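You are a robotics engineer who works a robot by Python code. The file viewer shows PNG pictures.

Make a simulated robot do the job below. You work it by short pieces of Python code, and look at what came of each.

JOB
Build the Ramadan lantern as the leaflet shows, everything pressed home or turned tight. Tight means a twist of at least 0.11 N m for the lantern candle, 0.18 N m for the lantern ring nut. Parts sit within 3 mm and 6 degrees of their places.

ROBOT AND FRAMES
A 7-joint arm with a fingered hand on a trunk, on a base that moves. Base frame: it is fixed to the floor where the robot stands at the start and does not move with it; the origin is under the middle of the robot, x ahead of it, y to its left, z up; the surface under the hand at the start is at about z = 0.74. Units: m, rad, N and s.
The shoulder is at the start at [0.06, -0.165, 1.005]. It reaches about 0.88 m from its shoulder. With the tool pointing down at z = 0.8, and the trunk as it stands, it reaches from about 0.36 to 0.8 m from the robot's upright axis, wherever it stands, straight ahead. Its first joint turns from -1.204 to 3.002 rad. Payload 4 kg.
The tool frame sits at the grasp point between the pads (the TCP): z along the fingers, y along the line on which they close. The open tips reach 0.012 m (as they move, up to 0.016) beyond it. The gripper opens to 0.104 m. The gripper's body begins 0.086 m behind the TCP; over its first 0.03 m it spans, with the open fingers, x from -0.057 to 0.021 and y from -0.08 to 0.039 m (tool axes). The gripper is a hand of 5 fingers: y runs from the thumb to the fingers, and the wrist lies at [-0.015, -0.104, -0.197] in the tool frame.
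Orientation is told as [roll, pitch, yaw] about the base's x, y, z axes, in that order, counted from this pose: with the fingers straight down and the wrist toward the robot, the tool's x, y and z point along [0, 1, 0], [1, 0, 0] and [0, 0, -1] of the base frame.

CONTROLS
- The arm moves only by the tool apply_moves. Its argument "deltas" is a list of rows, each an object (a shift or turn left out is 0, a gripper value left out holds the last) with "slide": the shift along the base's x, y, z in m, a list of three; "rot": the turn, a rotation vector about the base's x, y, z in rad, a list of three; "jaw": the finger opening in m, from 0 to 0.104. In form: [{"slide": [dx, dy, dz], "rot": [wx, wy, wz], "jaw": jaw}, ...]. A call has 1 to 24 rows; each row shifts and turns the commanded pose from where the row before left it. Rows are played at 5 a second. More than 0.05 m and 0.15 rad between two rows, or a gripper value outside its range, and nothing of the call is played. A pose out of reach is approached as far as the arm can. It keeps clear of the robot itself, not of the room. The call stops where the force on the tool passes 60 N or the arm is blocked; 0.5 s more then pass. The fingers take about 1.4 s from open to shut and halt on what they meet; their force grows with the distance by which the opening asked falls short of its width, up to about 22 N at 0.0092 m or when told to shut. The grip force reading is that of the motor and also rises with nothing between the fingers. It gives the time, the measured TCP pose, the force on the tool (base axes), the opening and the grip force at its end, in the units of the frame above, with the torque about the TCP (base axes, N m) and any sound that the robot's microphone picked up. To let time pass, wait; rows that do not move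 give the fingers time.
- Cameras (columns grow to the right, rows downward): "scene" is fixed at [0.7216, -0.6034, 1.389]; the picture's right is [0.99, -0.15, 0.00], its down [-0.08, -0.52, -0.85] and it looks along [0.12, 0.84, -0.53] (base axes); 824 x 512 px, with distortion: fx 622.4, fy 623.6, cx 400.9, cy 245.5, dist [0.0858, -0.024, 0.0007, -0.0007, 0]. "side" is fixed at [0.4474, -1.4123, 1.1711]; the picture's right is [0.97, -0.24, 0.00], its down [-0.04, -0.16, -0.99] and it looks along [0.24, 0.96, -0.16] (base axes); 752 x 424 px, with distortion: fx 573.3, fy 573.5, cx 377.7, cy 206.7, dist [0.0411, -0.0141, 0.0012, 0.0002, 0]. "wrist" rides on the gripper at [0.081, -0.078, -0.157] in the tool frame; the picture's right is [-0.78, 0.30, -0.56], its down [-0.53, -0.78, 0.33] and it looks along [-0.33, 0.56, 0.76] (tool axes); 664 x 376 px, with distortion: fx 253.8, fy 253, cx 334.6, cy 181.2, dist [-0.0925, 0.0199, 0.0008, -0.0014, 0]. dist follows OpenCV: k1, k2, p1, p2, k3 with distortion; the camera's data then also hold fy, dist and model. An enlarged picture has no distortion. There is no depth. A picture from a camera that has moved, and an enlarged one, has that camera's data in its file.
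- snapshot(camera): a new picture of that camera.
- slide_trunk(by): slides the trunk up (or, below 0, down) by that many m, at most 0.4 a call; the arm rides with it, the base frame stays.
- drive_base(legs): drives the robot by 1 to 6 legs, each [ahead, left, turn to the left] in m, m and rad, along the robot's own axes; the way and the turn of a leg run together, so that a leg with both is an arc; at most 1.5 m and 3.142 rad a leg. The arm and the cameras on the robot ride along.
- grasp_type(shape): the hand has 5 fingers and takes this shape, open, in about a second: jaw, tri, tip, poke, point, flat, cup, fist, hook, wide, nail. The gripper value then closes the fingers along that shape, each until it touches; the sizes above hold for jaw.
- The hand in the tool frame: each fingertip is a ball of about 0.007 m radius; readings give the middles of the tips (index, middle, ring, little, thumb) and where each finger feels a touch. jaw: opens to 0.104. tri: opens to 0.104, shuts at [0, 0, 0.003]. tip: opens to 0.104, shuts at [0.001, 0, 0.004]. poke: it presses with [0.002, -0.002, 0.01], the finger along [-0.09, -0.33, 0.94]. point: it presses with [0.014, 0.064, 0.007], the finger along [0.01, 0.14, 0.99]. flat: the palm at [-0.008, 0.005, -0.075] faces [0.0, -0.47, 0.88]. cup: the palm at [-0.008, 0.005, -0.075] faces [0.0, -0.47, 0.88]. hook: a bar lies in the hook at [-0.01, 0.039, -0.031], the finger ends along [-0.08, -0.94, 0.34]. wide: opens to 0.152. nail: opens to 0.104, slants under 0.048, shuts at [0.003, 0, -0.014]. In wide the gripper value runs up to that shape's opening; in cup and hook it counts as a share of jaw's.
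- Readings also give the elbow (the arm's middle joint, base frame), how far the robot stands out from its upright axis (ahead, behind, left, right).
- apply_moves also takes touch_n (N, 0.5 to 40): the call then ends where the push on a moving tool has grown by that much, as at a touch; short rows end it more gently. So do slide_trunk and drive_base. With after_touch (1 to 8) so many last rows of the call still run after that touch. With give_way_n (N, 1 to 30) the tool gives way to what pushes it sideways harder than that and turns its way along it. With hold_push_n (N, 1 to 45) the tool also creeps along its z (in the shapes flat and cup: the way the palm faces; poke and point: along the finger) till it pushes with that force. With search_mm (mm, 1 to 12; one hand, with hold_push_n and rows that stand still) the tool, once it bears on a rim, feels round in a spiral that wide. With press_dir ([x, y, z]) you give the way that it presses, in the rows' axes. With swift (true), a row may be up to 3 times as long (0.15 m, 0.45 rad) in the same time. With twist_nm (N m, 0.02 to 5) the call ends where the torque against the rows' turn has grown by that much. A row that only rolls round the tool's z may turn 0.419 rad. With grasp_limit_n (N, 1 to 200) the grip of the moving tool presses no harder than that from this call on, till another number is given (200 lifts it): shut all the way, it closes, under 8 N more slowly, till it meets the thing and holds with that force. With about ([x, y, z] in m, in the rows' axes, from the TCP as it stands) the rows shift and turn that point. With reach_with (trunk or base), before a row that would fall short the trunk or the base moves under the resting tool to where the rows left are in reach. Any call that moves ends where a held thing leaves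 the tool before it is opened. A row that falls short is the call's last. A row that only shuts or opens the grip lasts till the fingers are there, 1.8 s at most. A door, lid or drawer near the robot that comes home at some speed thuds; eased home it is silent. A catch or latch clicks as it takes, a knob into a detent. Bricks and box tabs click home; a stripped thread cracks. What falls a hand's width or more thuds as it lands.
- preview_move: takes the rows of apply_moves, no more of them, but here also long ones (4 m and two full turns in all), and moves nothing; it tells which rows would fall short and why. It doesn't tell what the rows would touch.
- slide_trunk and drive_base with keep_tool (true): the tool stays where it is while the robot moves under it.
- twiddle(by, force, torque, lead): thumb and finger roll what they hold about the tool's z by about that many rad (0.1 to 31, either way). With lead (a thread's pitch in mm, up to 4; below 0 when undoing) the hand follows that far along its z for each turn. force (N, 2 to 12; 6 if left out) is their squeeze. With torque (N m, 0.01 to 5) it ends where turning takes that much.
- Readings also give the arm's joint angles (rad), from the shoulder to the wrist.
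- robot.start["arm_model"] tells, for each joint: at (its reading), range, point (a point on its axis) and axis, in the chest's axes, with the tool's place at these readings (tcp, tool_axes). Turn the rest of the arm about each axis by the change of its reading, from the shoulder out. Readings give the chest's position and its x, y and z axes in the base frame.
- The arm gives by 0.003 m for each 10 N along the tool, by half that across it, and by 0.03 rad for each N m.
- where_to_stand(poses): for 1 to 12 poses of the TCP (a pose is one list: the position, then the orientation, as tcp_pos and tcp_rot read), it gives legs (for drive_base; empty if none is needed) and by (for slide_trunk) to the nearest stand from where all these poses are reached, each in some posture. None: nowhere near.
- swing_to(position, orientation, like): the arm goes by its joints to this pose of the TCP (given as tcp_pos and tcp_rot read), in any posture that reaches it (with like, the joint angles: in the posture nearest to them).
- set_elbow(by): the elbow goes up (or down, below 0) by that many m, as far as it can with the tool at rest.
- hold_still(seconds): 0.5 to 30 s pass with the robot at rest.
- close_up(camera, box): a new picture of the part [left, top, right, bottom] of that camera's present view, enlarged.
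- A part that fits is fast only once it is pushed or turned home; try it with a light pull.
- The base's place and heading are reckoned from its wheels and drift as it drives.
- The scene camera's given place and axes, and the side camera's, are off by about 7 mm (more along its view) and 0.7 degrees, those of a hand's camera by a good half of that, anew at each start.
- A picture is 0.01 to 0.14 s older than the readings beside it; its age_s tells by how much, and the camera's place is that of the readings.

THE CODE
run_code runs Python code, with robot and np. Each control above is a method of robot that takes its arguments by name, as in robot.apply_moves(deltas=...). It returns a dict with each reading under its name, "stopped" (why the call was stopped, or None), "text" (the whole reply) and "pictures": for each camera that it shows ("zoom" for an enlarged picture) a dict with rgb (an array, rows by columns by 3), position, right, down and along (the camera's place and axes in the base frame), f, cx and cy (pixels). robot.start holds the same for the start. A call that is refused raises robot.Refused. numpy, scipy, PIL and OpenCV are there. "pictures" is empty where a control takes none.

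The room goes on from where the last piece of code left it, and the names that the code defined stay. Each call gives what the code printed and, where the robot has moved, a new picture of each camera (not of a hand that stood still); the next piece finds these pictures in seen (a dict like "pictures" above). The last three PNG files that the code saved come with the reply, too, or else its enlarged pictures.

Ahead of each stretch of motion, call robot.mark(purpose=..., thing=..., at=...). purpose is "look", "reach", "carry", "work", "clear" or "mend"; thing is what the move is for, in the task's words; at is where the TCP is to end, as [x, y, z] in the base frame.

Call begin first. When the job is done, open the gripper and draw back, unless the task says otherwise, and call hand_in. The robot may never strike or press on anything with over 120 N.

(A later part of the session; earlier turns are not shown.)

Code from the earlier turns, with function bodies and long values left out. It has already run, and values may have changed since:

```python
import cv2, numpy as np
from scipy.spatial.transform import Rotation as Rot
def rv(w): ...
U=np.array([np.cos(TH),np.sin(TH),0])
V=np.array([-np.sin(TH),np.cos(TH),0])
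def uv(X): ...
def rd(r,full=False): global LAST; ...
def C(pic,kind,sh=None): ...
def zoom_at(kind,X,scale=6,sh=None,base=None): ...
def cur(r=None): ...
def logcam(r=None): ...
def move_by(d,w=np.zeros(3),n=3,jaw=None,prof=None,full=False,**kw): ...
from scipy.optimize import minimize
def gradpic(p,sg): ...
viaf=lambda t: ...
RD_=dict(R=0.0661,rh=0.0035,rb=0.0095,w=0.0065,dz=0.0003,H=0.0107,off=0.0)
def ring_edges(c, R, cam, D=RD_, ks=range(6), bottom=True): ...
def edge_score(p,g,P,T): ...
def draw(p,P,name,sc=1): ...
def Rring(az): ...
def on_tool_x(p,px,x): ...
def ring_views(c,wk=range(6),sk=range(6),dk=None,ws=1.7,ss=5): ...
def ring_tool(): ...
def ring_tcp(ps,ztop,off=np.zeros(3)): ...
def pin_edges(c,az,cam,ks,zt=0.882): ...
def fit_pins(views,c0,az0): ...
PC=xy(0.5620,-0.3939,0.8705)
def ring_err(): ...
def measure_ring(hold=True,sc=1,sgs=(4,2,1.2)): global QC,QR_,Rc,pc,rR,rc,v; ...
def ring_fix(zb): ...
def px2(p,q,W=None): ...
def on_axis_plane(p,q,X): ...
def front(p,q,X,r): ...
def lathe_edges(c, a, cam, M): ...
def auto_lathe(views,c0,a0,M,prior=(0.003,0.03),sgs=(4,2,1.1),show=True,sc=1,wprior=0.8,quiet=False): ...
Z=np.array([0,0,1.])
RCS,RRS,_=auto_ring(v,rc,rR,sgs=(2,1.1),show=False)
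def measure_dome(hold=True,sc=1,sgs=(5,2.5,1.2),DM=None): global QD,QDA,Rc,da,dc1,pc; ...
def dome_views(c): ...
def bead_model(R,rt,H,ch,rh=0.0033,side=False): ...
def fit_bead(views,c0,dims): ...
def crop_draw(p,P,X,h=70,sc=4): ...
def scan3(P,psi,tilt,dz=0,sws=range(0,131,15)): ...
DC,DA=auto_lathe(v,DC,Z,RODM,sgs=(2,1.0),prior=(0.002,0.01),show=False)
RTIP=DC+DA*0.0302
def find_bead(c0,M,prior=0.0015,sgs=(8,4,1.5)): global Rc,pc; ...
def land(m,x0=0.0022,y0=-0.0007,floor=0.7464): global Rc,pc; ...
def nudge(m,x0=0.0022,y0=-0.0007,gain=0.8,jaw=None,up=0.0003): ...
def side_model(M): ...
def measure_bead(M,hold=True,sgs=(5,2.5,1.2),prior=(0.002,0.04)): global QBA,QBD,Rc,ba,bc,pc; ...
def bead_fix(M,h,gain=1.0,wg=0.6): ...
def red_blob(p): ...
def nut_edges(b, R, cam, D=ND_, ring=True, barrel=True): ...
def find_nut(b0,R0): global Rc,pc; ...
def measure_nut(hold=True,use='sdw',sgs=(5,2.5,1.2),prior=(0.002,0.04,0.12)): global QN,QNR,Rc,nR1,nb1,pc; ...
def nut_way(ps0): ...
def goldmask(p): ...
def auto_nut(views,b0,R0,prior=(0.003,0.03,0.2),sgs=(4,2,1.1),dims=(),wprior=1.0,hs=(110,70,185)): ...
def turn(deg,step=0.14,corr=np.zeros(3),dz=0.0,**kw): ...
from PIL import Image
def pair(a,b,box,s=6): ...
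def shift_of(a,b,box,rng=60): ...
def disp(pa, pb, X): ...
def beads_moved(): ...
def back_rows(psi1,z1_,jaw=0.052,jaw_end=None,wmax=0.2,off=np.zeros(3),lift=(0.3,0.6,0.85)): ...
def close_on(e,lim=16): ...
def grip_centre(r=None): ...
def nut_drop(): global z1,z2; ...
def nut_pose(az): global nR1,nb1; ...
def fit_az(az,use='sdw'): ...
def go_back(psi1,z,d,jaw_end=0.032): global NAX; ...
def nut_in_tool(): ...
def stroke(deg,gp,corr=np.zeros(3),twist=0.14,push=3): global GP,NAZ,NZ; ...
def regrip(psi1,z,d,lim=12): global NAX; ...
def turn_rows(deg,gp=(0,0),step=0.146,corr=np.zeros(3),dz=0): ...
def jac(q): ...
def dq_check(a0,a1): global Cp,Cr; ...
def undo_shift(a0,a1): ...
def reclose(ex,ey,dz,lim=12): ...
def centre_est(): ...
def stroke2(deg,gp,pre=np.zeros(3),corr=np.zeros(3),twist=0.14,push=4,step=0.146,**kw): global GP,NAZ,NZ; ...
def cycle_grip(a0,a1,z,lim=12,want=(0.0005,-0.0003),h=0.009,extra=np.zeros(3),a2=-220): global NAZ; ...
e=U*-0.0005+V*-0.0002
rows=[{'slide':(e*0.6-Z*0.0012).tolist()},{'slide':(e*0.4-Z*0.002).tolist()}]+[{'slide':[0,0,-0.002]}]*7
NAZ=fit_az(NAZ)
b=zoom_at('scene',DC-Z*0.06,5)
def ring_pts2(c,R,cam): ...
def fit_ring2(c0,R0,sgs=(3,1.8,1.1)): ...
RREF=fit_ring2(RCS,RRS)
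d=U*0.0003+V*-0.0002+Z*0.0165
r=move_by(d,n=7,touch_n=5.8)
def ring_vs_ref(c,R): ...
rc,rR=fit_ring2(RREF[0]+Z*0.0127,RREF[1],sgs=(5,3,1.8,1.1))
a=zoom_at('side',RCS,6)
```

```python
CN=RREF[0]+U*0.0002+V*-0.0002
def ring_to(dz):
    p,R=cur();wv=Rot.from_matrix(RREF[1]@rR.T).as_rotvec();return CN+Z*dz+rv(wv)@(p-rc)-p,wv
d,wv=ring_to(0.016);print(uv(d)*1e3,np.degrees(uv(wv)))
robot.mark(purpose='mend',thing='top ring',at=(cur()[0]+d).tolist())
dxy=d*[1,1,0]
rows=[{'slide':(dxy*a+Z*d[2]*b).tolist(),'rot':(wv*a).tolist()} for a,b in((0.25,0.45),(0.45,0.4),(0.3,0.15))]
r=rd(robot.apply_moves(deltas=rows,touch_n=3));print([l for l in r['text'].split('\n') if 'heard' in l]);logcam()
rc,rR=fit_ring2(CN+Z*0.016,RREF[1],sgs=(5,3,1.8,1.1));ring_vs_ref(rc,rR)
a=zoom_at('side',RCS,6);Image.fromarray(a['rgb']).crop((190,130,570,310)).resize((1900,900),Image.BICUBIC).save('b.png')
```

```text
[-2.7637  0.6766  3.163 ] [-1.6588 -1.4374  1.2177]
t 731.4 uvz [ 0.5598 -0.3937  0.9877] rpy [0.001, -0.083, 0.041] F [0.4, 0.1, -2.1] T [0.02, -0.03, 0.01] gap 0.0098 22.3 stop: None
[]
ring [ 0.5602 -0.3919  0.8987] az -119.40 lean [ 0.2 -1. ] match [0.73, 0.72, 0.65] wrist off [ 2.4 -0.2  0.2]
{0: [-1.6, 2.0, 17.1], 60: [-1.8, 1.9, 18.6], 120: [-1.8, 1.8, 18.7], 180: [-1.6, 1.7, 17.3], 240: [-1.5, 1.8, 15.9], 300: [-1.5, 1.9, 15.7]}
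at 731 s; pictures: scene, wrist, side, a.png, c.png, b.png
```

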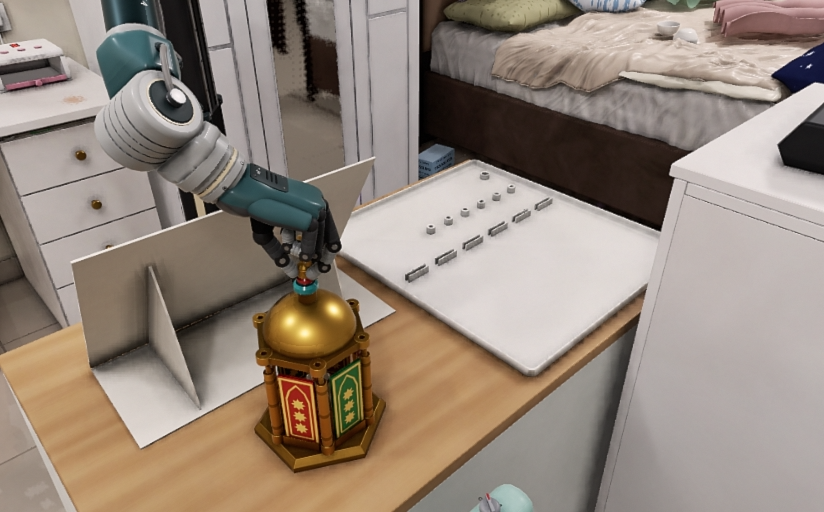

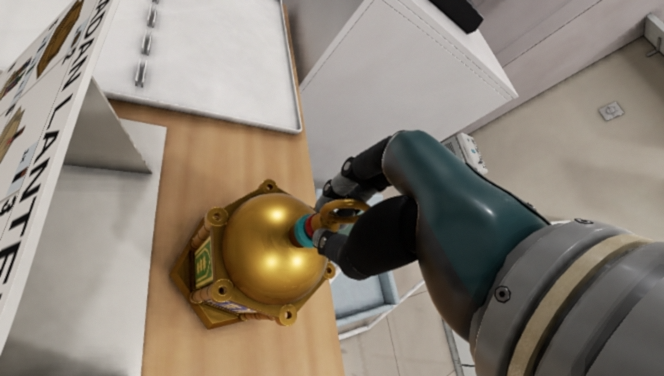

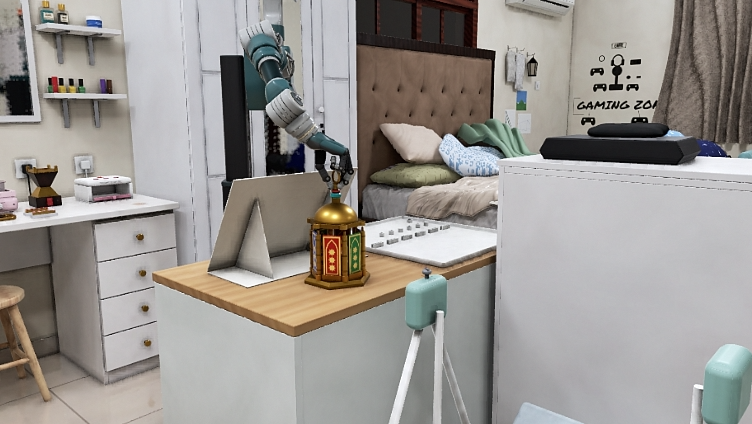

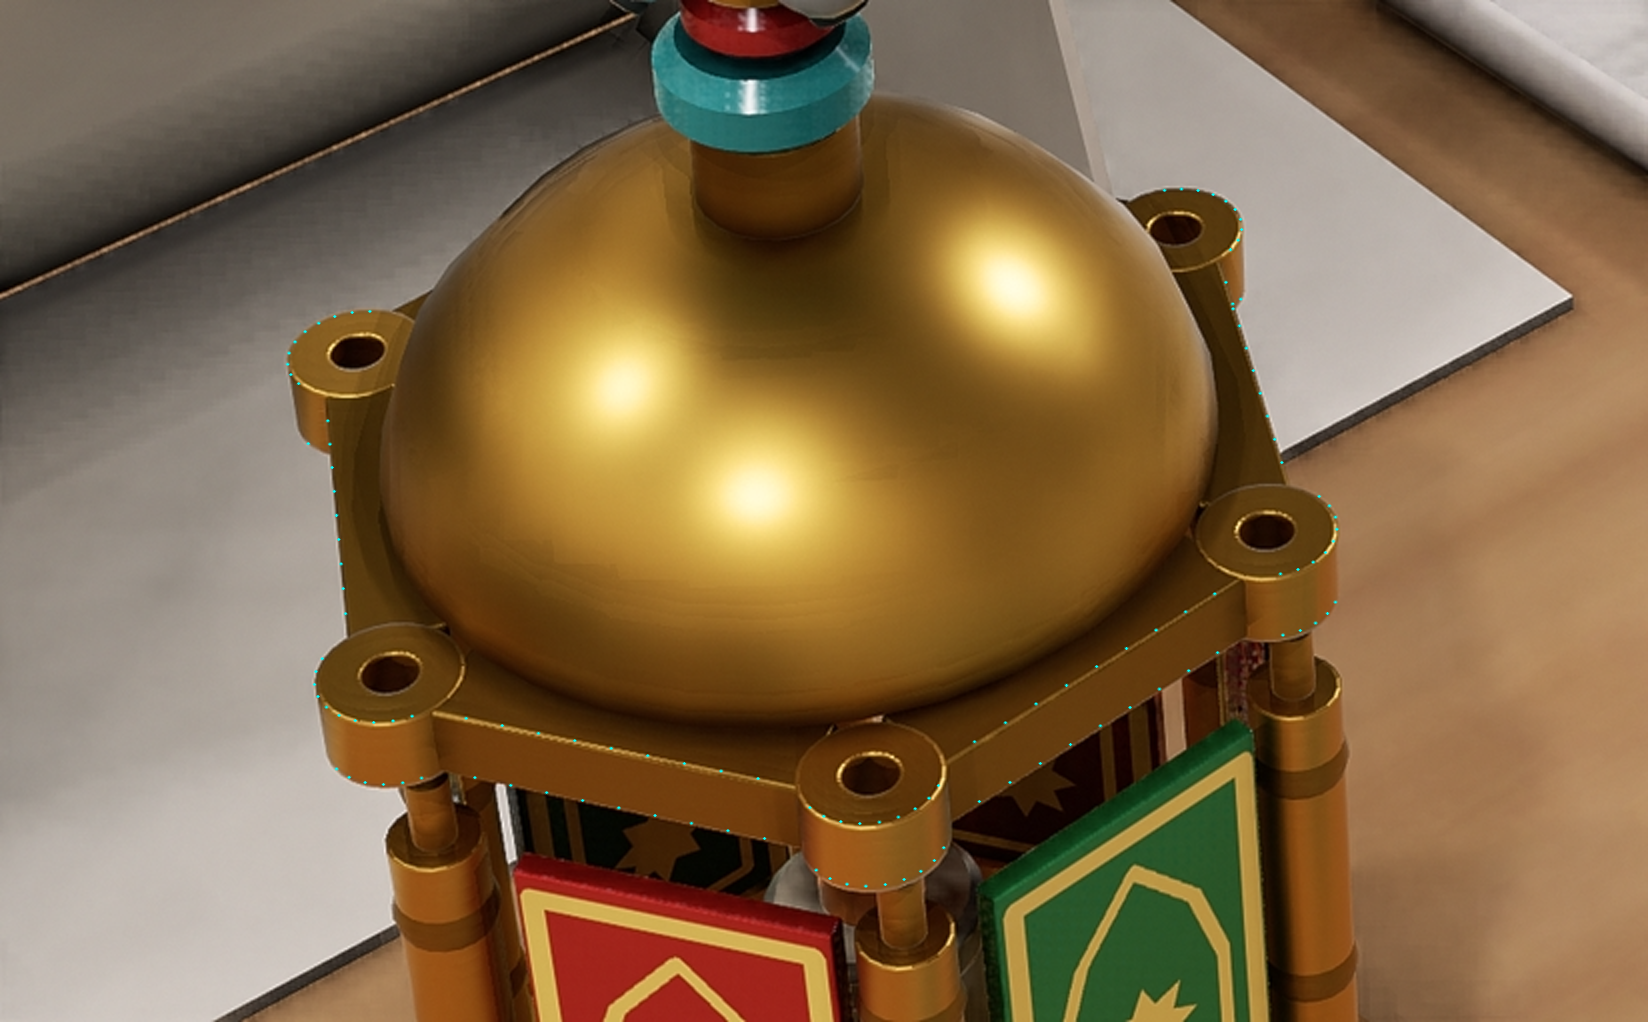

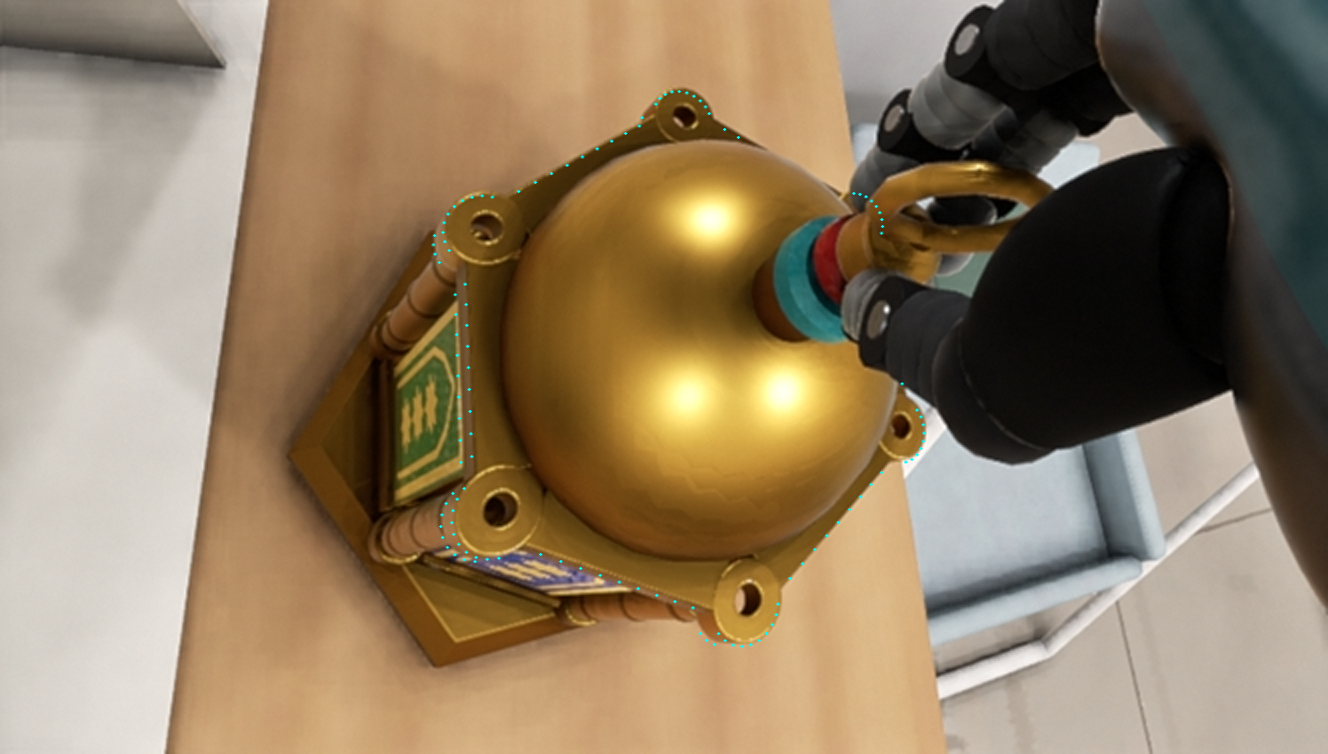

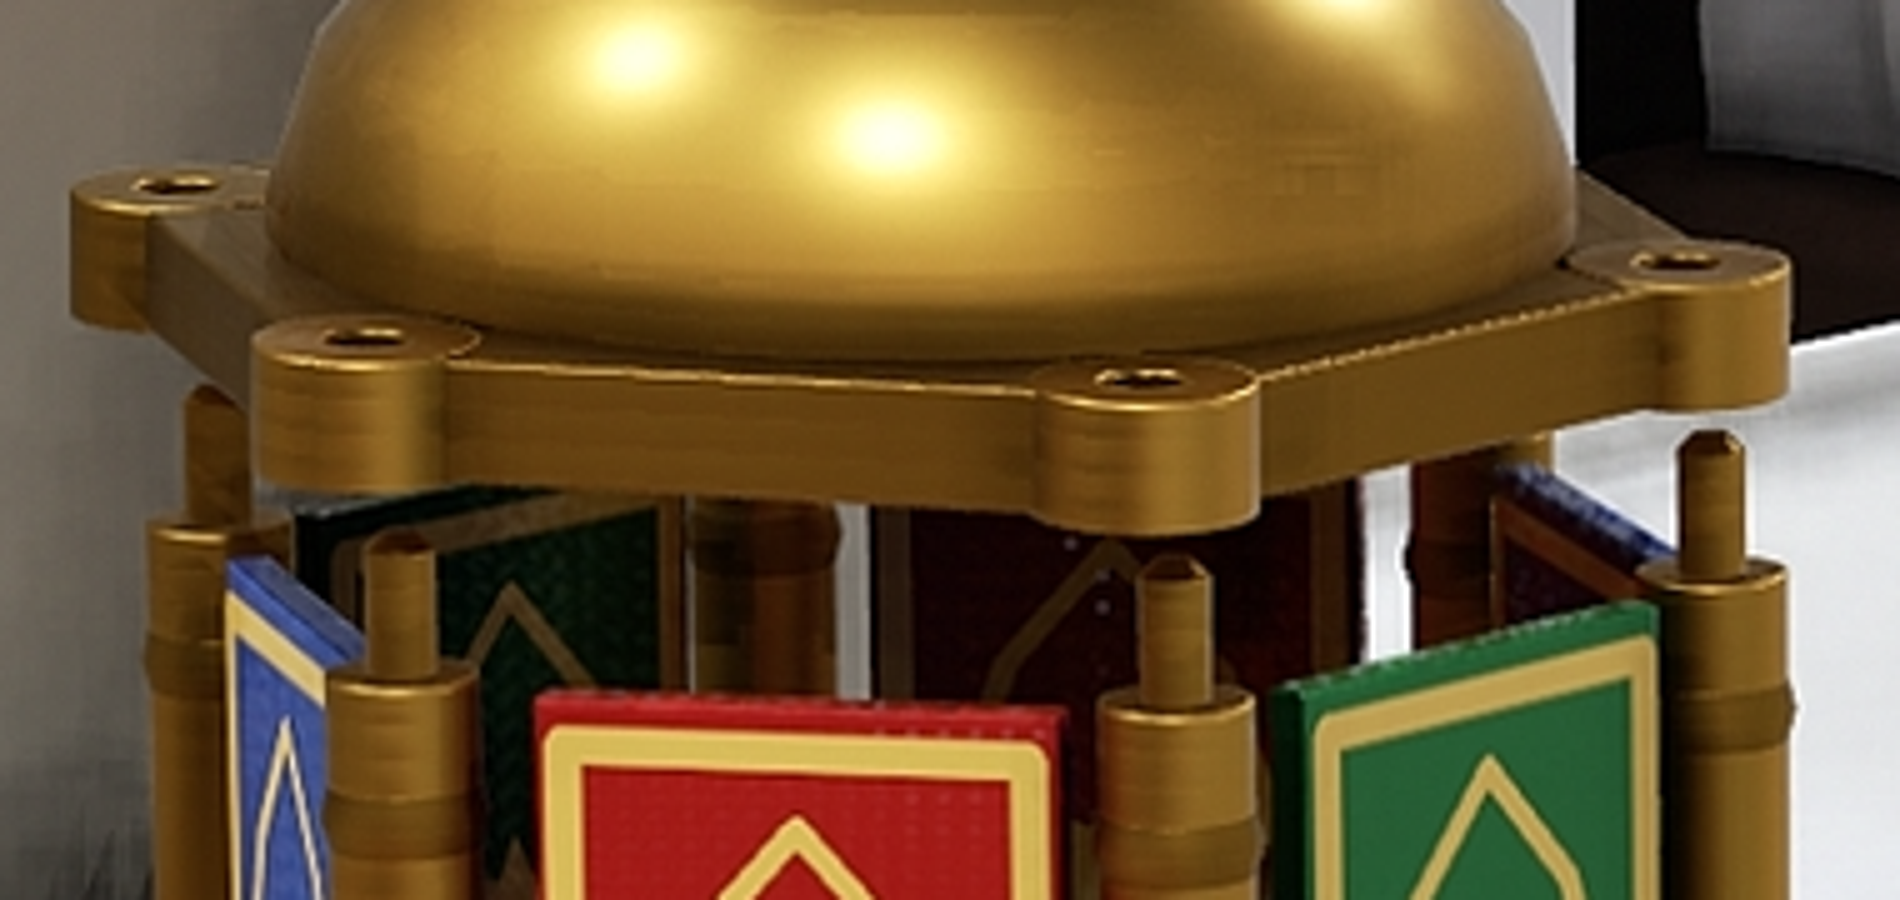

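```python
d,wv=ring_to(0.0135);wv*=0.9;d=d+U*0.0004;print(uv(d)*1e3,np.degrees(uv(wv)))
robot.mark(purpose='mend',thing='top ring',at=(cur()[0]+d).tolist())
dxy=d*[1,1,0]
rows=[{'slide':(dxy*a+Z*d[2]*b).tolist(),'rot':(wv*a).tolist()} for a,b in((0.45,0.25),(0.4,0.45),(0.15,0.3))]
r=rd(robot.apply_moves(deltas=rows,touch_n=2.5));print([l for l in r['text'].split('\n') if 'heard' in l]);logcam()
rc,rR=fit_ring2(CN+Z*0.0135,RREF[1],sgs=(5,3,1.8,1.1));ring_vs_ref(rc,rR)
a=zoom_at('side',RCS,6);Image.fromarray(a['rgb']).crop((190,130,570,310)).resize((1900,900),Image.BICUBIC).save('b.png')
```

```text
[ 2.0476  0.397  -3.6941] [-1.2665 -0.0973 -0.107 ]
t 732.5 uvz [ 0.5614 -0.3936  0.983 ] rpy [-0.02, -0.096, 0.042] F [0.5, 0.3, -2.3] T [-0.03, -0.02, -0.03] gap 0.0099 22.2 stop: None
[]
ring [ 0.5621 -0.393   0.8944] az -118.78 lean [0.09 0.03] match [0.74, 0.73, 0.67] wrist off [ 1.   0.5 -0.2]
{0: [0.2, 1.4, 12.9], 60: [-0.5, 1.0, 13.3], 120: [-0.5, 0.1, 13.3], 180: [0.2, -0.3, 12.9], 240: [0.9, 0.2, 12.5], 300: [0.9, 1.0, 12.5]}
at 733 s; pictures: scene, wrist, side, a.png, c.png, b.png
```

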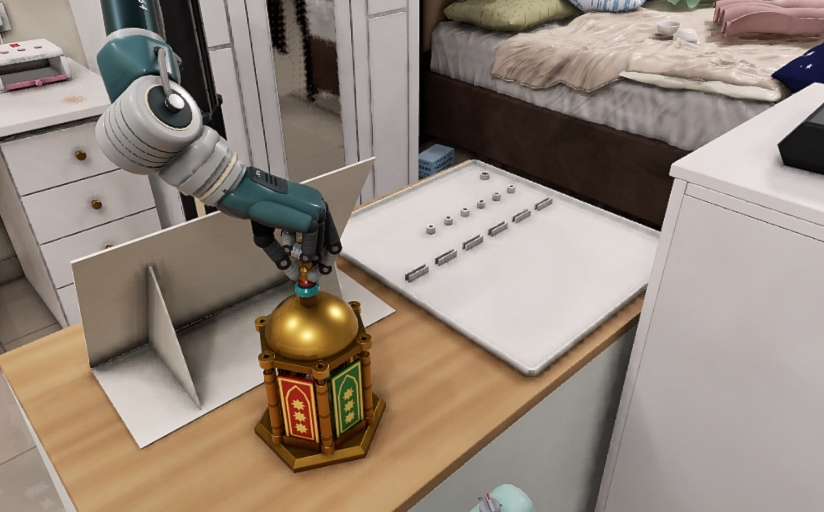

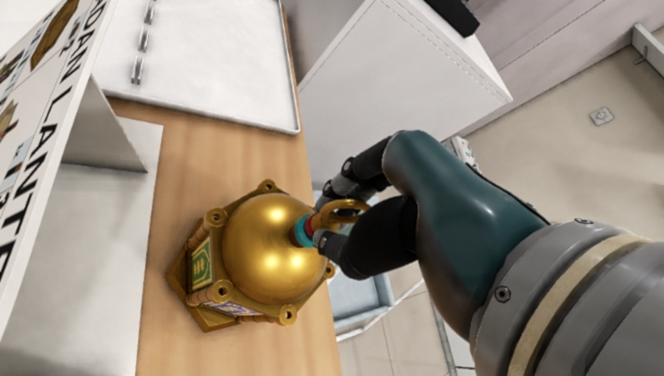

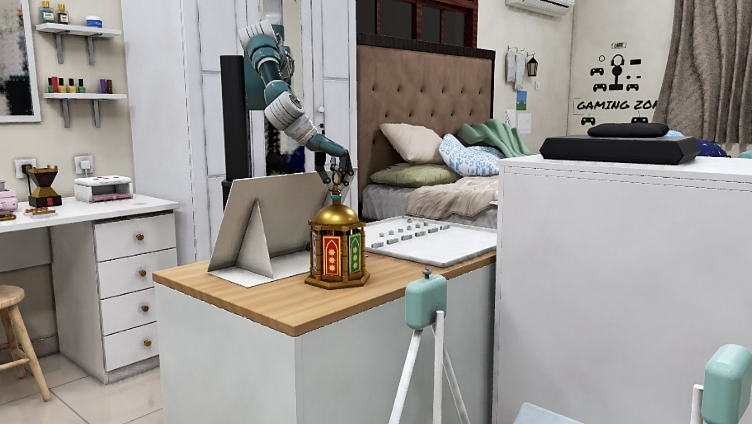

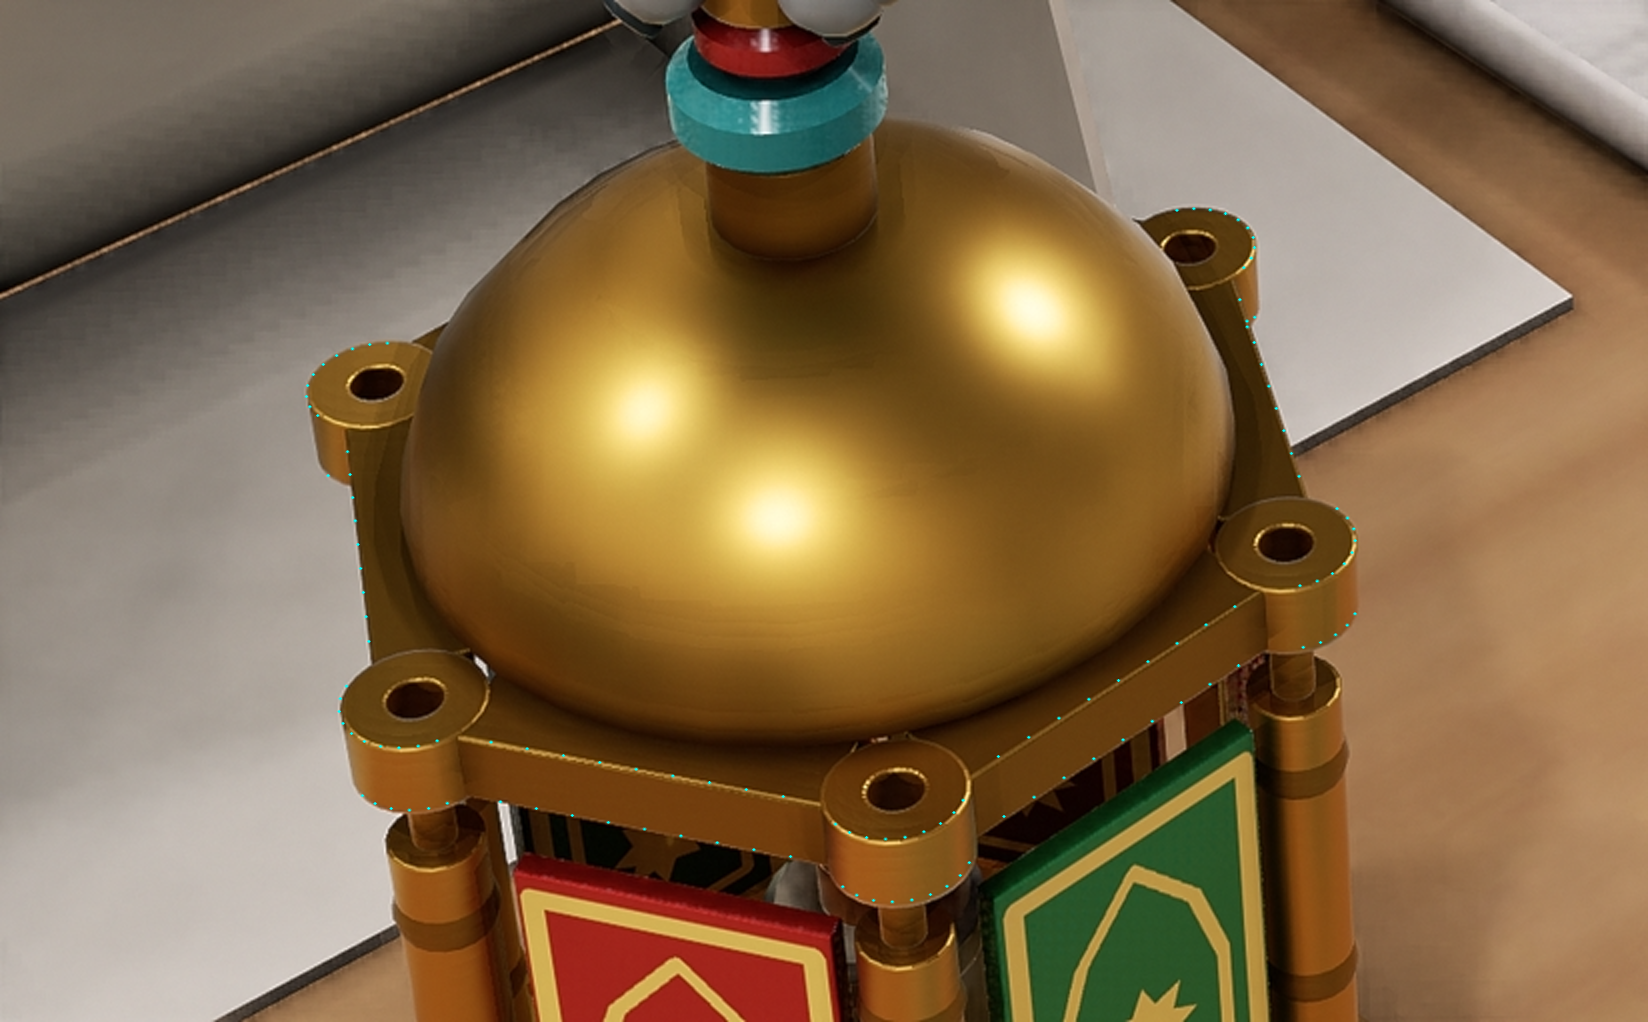

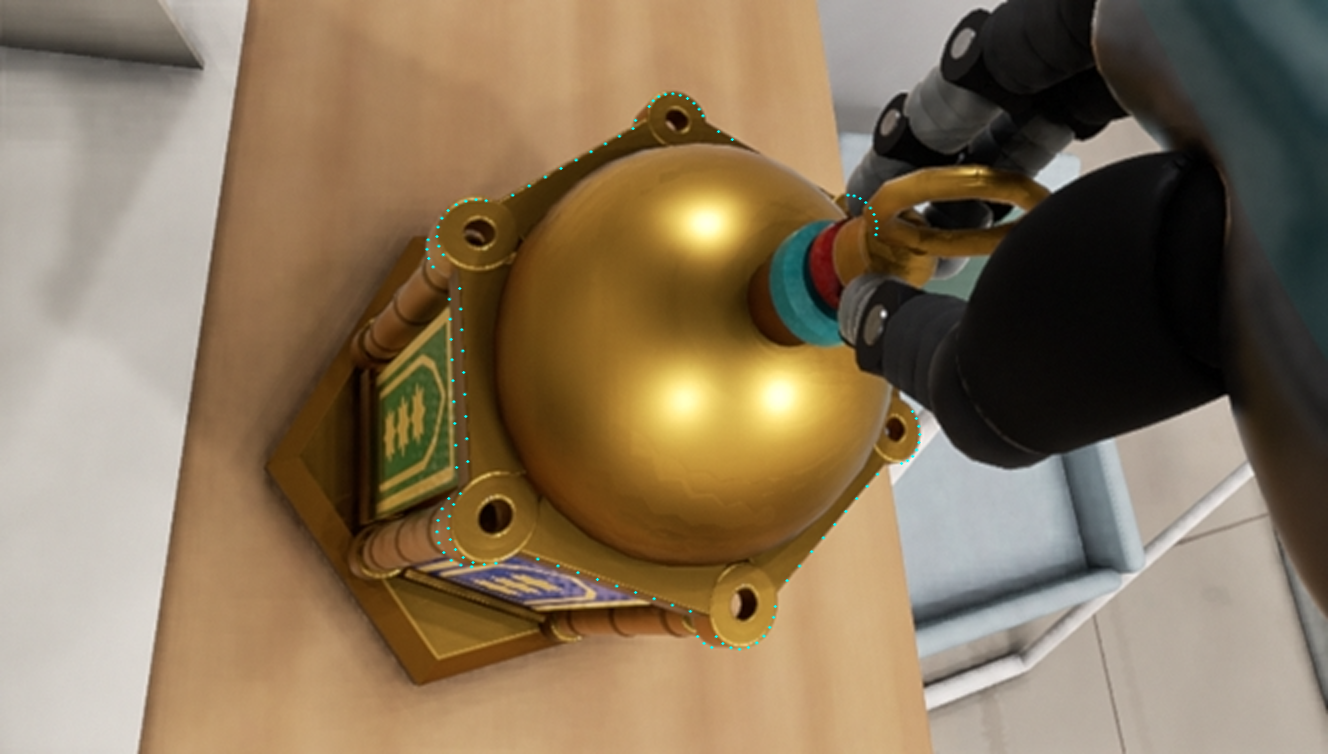

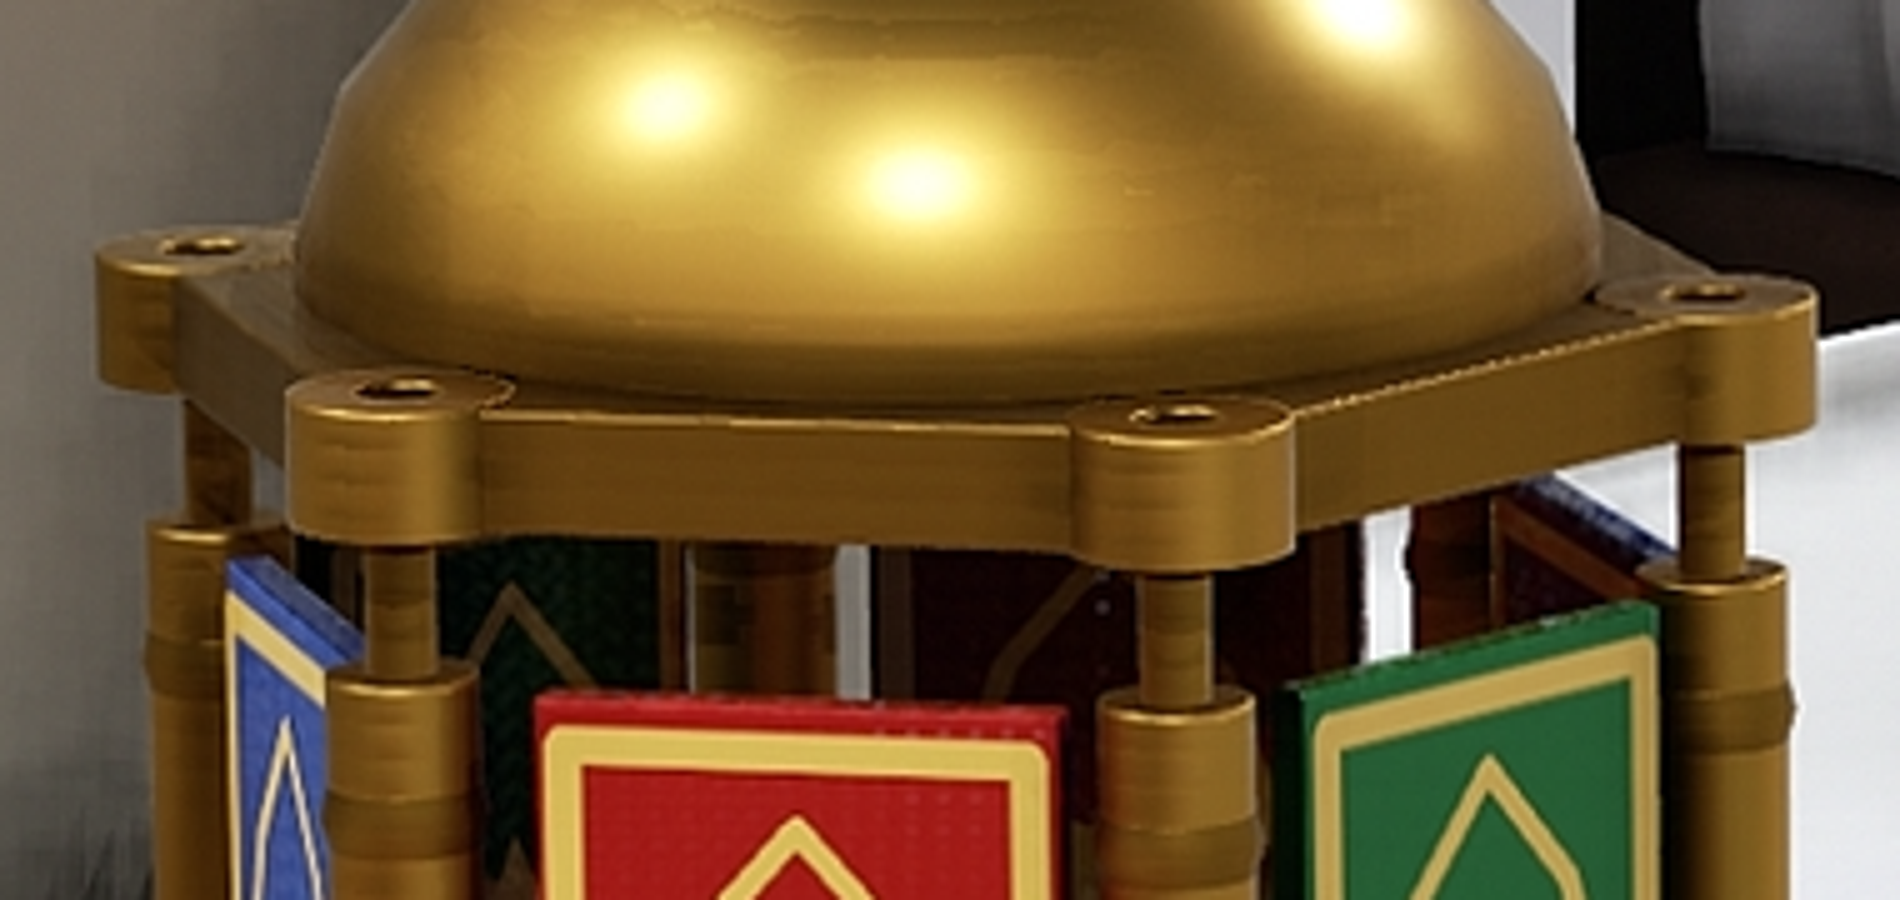

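```python
e=U*0.0001+V*-0.0006;wz=Z*np.radians(-0.55)
robot.mark(purpose='mend',thing='top ring',at=(cur()[0]+e-Z*0.013).tolist())
rows=[{'slide':(e*0.7-Z*0.0004).tolist(),'rot':(wz*0.7).tolist()},{'slide':(e*0.3-Z*0.0012).tolist(),'rot':(wz*0.3).tolist()}]+[{'slide':[0,0,-0.002]}]*4
r=rd(robot.apply_moves(deltas=rows,touch_n=3.5));h=[l for l in r['text'].split('\n') if 'heard' in l];print(h)
if not r['stopped'] and not h and r['contact_force'][2]<-0.5:
    r=rd(robot.apply_moves(deltas=[{'slide':[0,0,-0.002]}]*9,touch_n=12));h=[l for l in r['text'].split('\n') if 'heard' in l];print(h)
logcam();print(r.get('touch'),'F tool',(cur()[1].T@np.array(r['contact_force'])).round(1),grip_centre())
z1=zoom_at('side',RTIP+Z*0.005,6);z2=zoom_at('scene',RTIP+Z*0.005,6);beads_moved()
rc,rR=fit_ring2(CN+Z*max(0,cur()[0][2]-0.9696),RREF[1],sgs=(5,3,1.8,1.1));ring_vs_ref(rc,rR)
a=zoom_at('side',RCS,6);Image.fromarray(a['rgb']).crop((190,130,570,310)).resize((1900,900),Image.BICUBIC).save('b.png')
```

```text
t 734.2 uvz [ 0.5605 -0.3942  0.9738] rpy [-0.017, -0.096, 0.035] F [-0.2, -0.2, -2.3] T [-0.02, -0.03, 0.01] gap 0.0099 21.8 stop: None
[]
t 736.1 uvz [ 0.5601 -0.3948  0.9704] rpy [-0.02, -0.095, 0.035] F [-0.2, 0.0, 1.8] T [-0.06, -0.02, 0.0] gap 0.01 21.8 stop: stopped in row 7: the force on the tool changed by as much as was asked; the commanded pose now lies on the row's line, as far along as the tool got
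[]
[[0.0059, 0.0106, 0.003], [-0.0062, 0.0065, 0.0061], None, None, [0.0002, -0.007, 0.0019]] F tool [-0.  -0.  -1.8] (array([0.0011, 0.0011]), np.float64(0.01330739794624577))
beads moved [-0.4  -0.71 -0.27] [ 0.11  0.04 -0.05 -0.02] 0.96 0.92
ring [ 0.5621 -0.3944  0.8817] az -119.46 lean [0.12 0.21] match [0.71, 0.7, 0.66] wrist off [ 1.4 -1.3 -0. ]
{0: [0.2, -0.8, 0.2], 60: [0.2, -0.8, 0.4], 120: [0.2, -0.9, 0.4], 180: [0.2, -0.9, 0.3], 240: [0.3, -0.9, 0.0], 300: [0.3, -0.8, 0.0]}
at 736 s; pictures: scene, wrist, side, a.png, c.png, b.png
```

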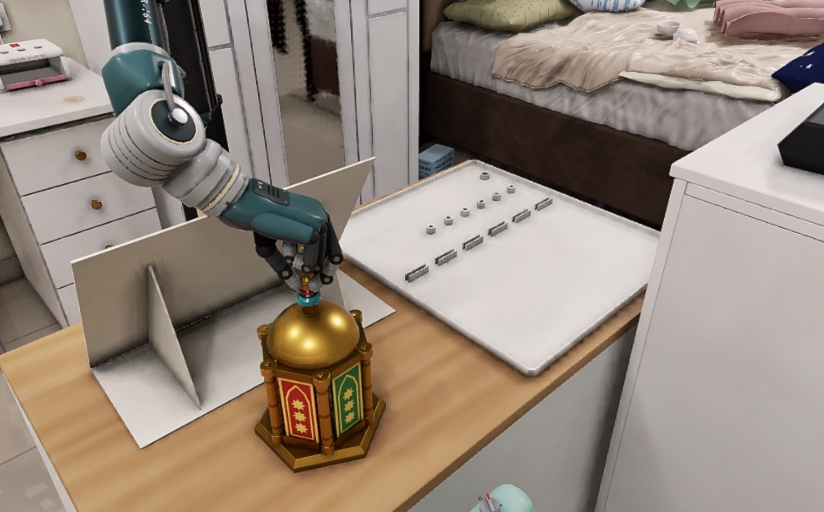

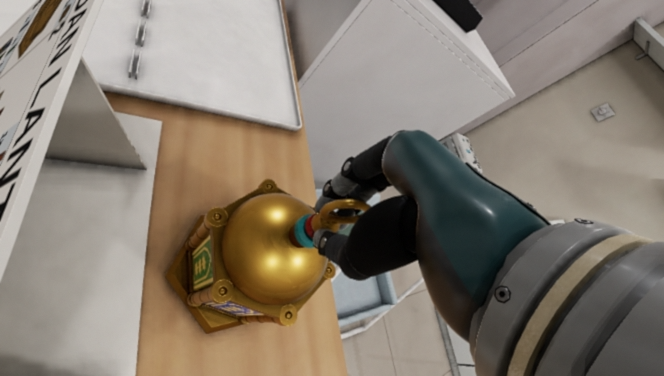

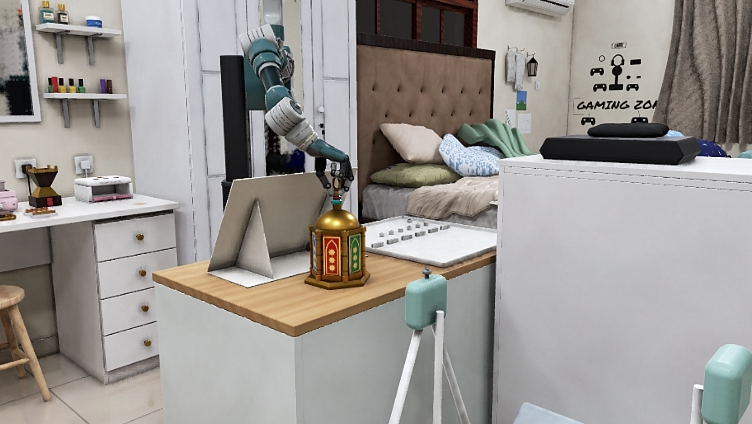

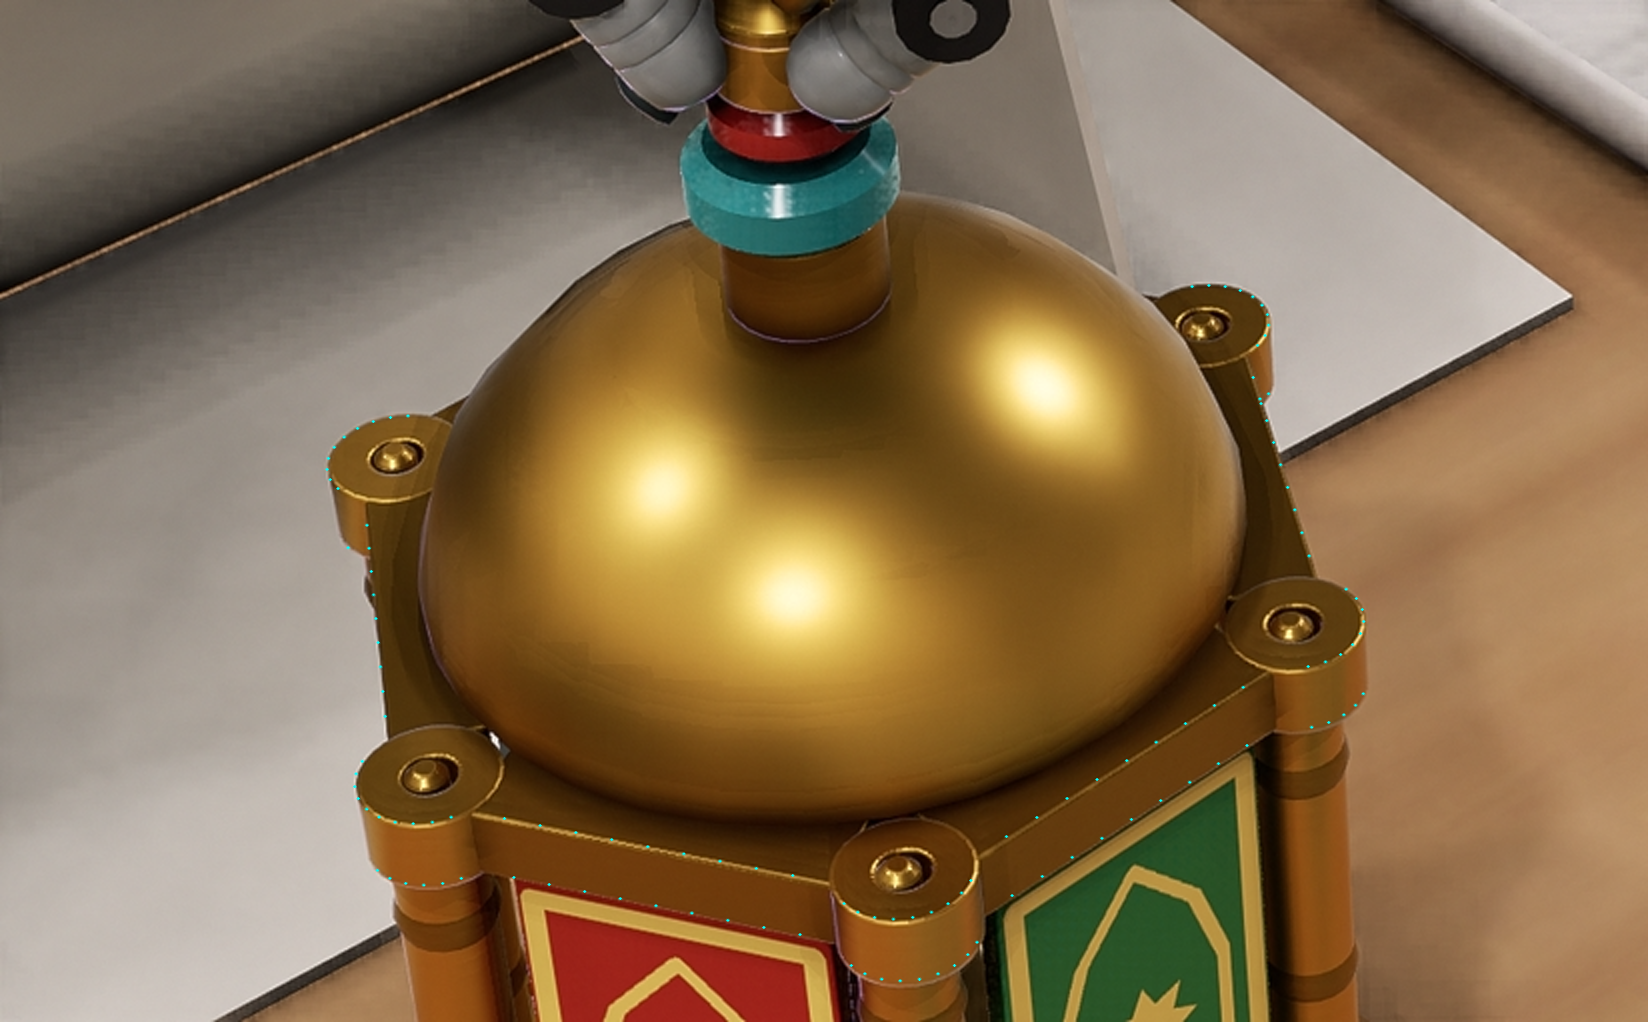

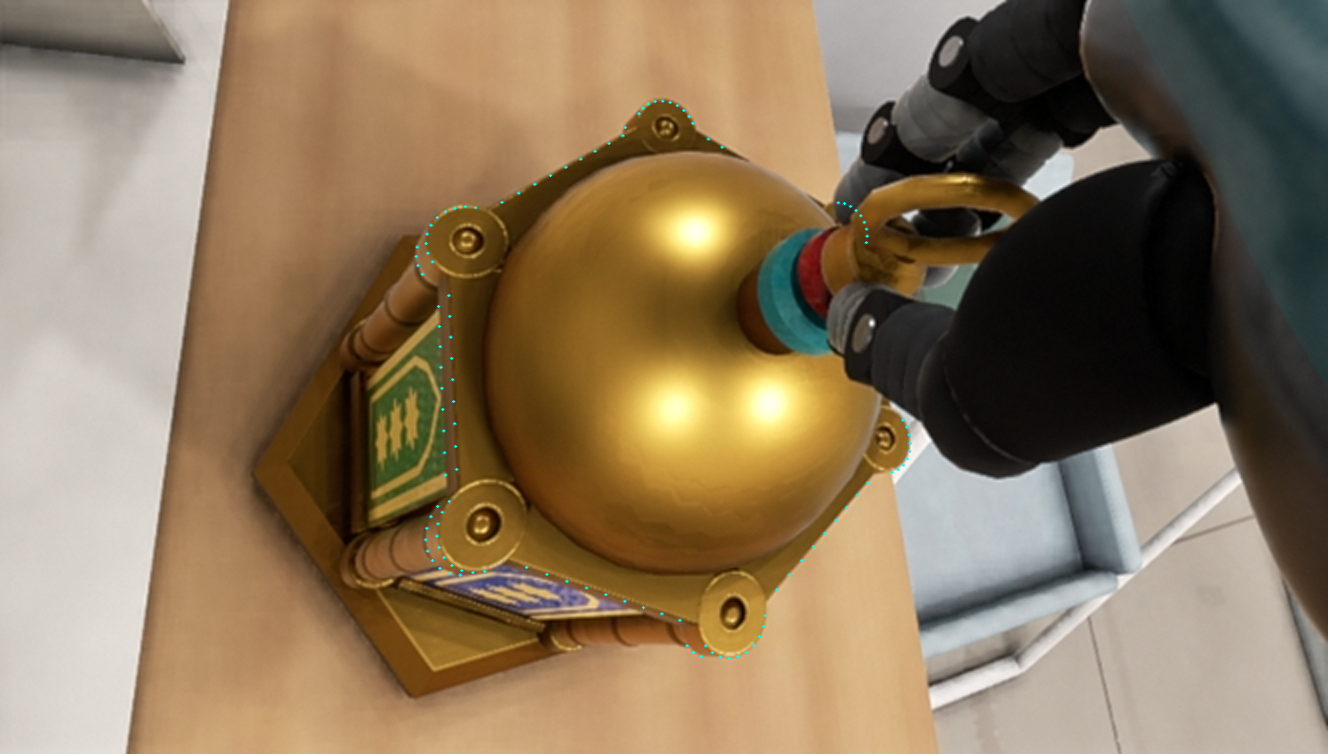

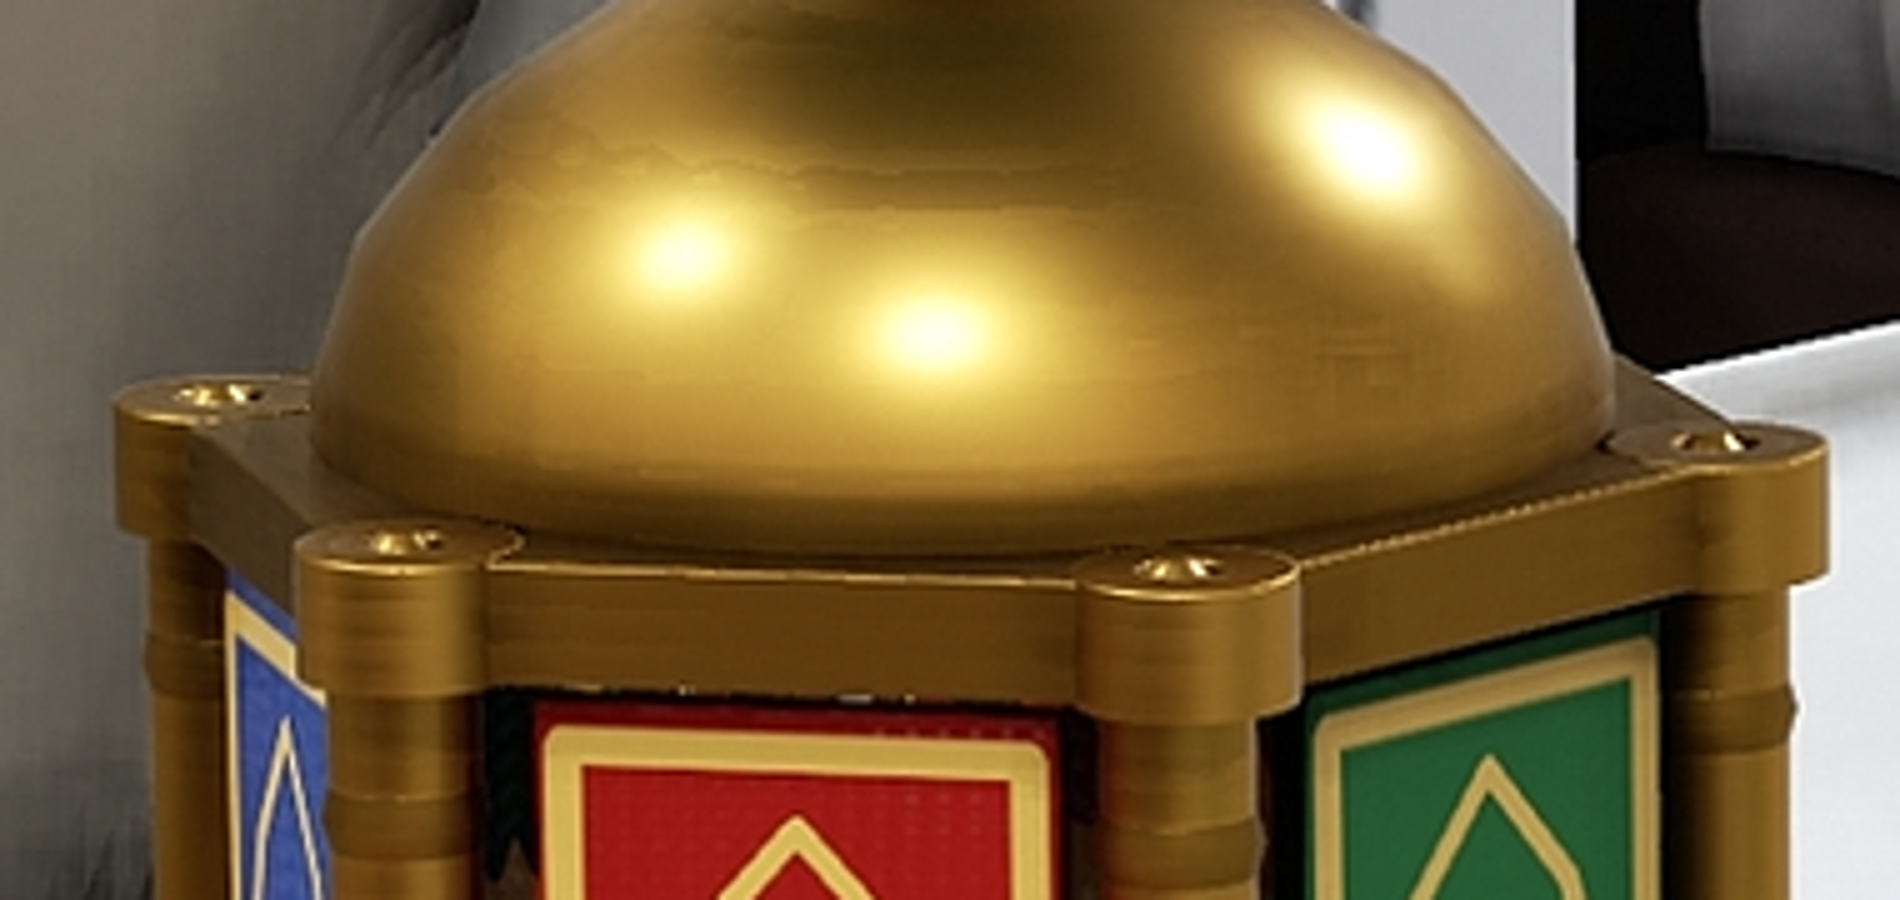

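```python
e=U*0.0012+V*0.0005
robot.mark(purpose='mend',thing='top ring',at=(cur()[0]-Z*0.002).tolist())
rows=[{'slide':(e/6-Z*0.0025).tolist()}]*6
r=rd(robot.apply_moves(deltas=rows,touch_n=32));h=[l for l in r['text'].split('\n') if 'heard' in l];print(h)
logcam();print(r.get('touch'),'F uv',uv(np.array(r['contact_force'])).round(1),grip_centre())
nut_drop()
```

```text
t 737.7 uvz [ 0.5609 -0.3946  0.967 ] rpy [-0.027, -0.108, 0.032] F [-1.1, -0.8, 21.3] T [-0.04, -0.05, 0.05] gap 0.012 22.2 stop: None
[]
[[0.0063, 0.0095, 0.0031], [-0.0062, 0.0058, 0.0055], None, None, [-0.0001, -0.0092, 0.0023]] F uv [-1.4 -0.  21.3] (array([0.0007, 0.0009]), np.float64(0.01305610534594933))
beads moved [-0.33 -0.58 -0.35] [ 0.12  0.04 -0.06 -0.02] 0.96 0.92
nut shoulder down mm 3.65 0.69
at 738 s; pictures: scene, wrist, side, b.png
```

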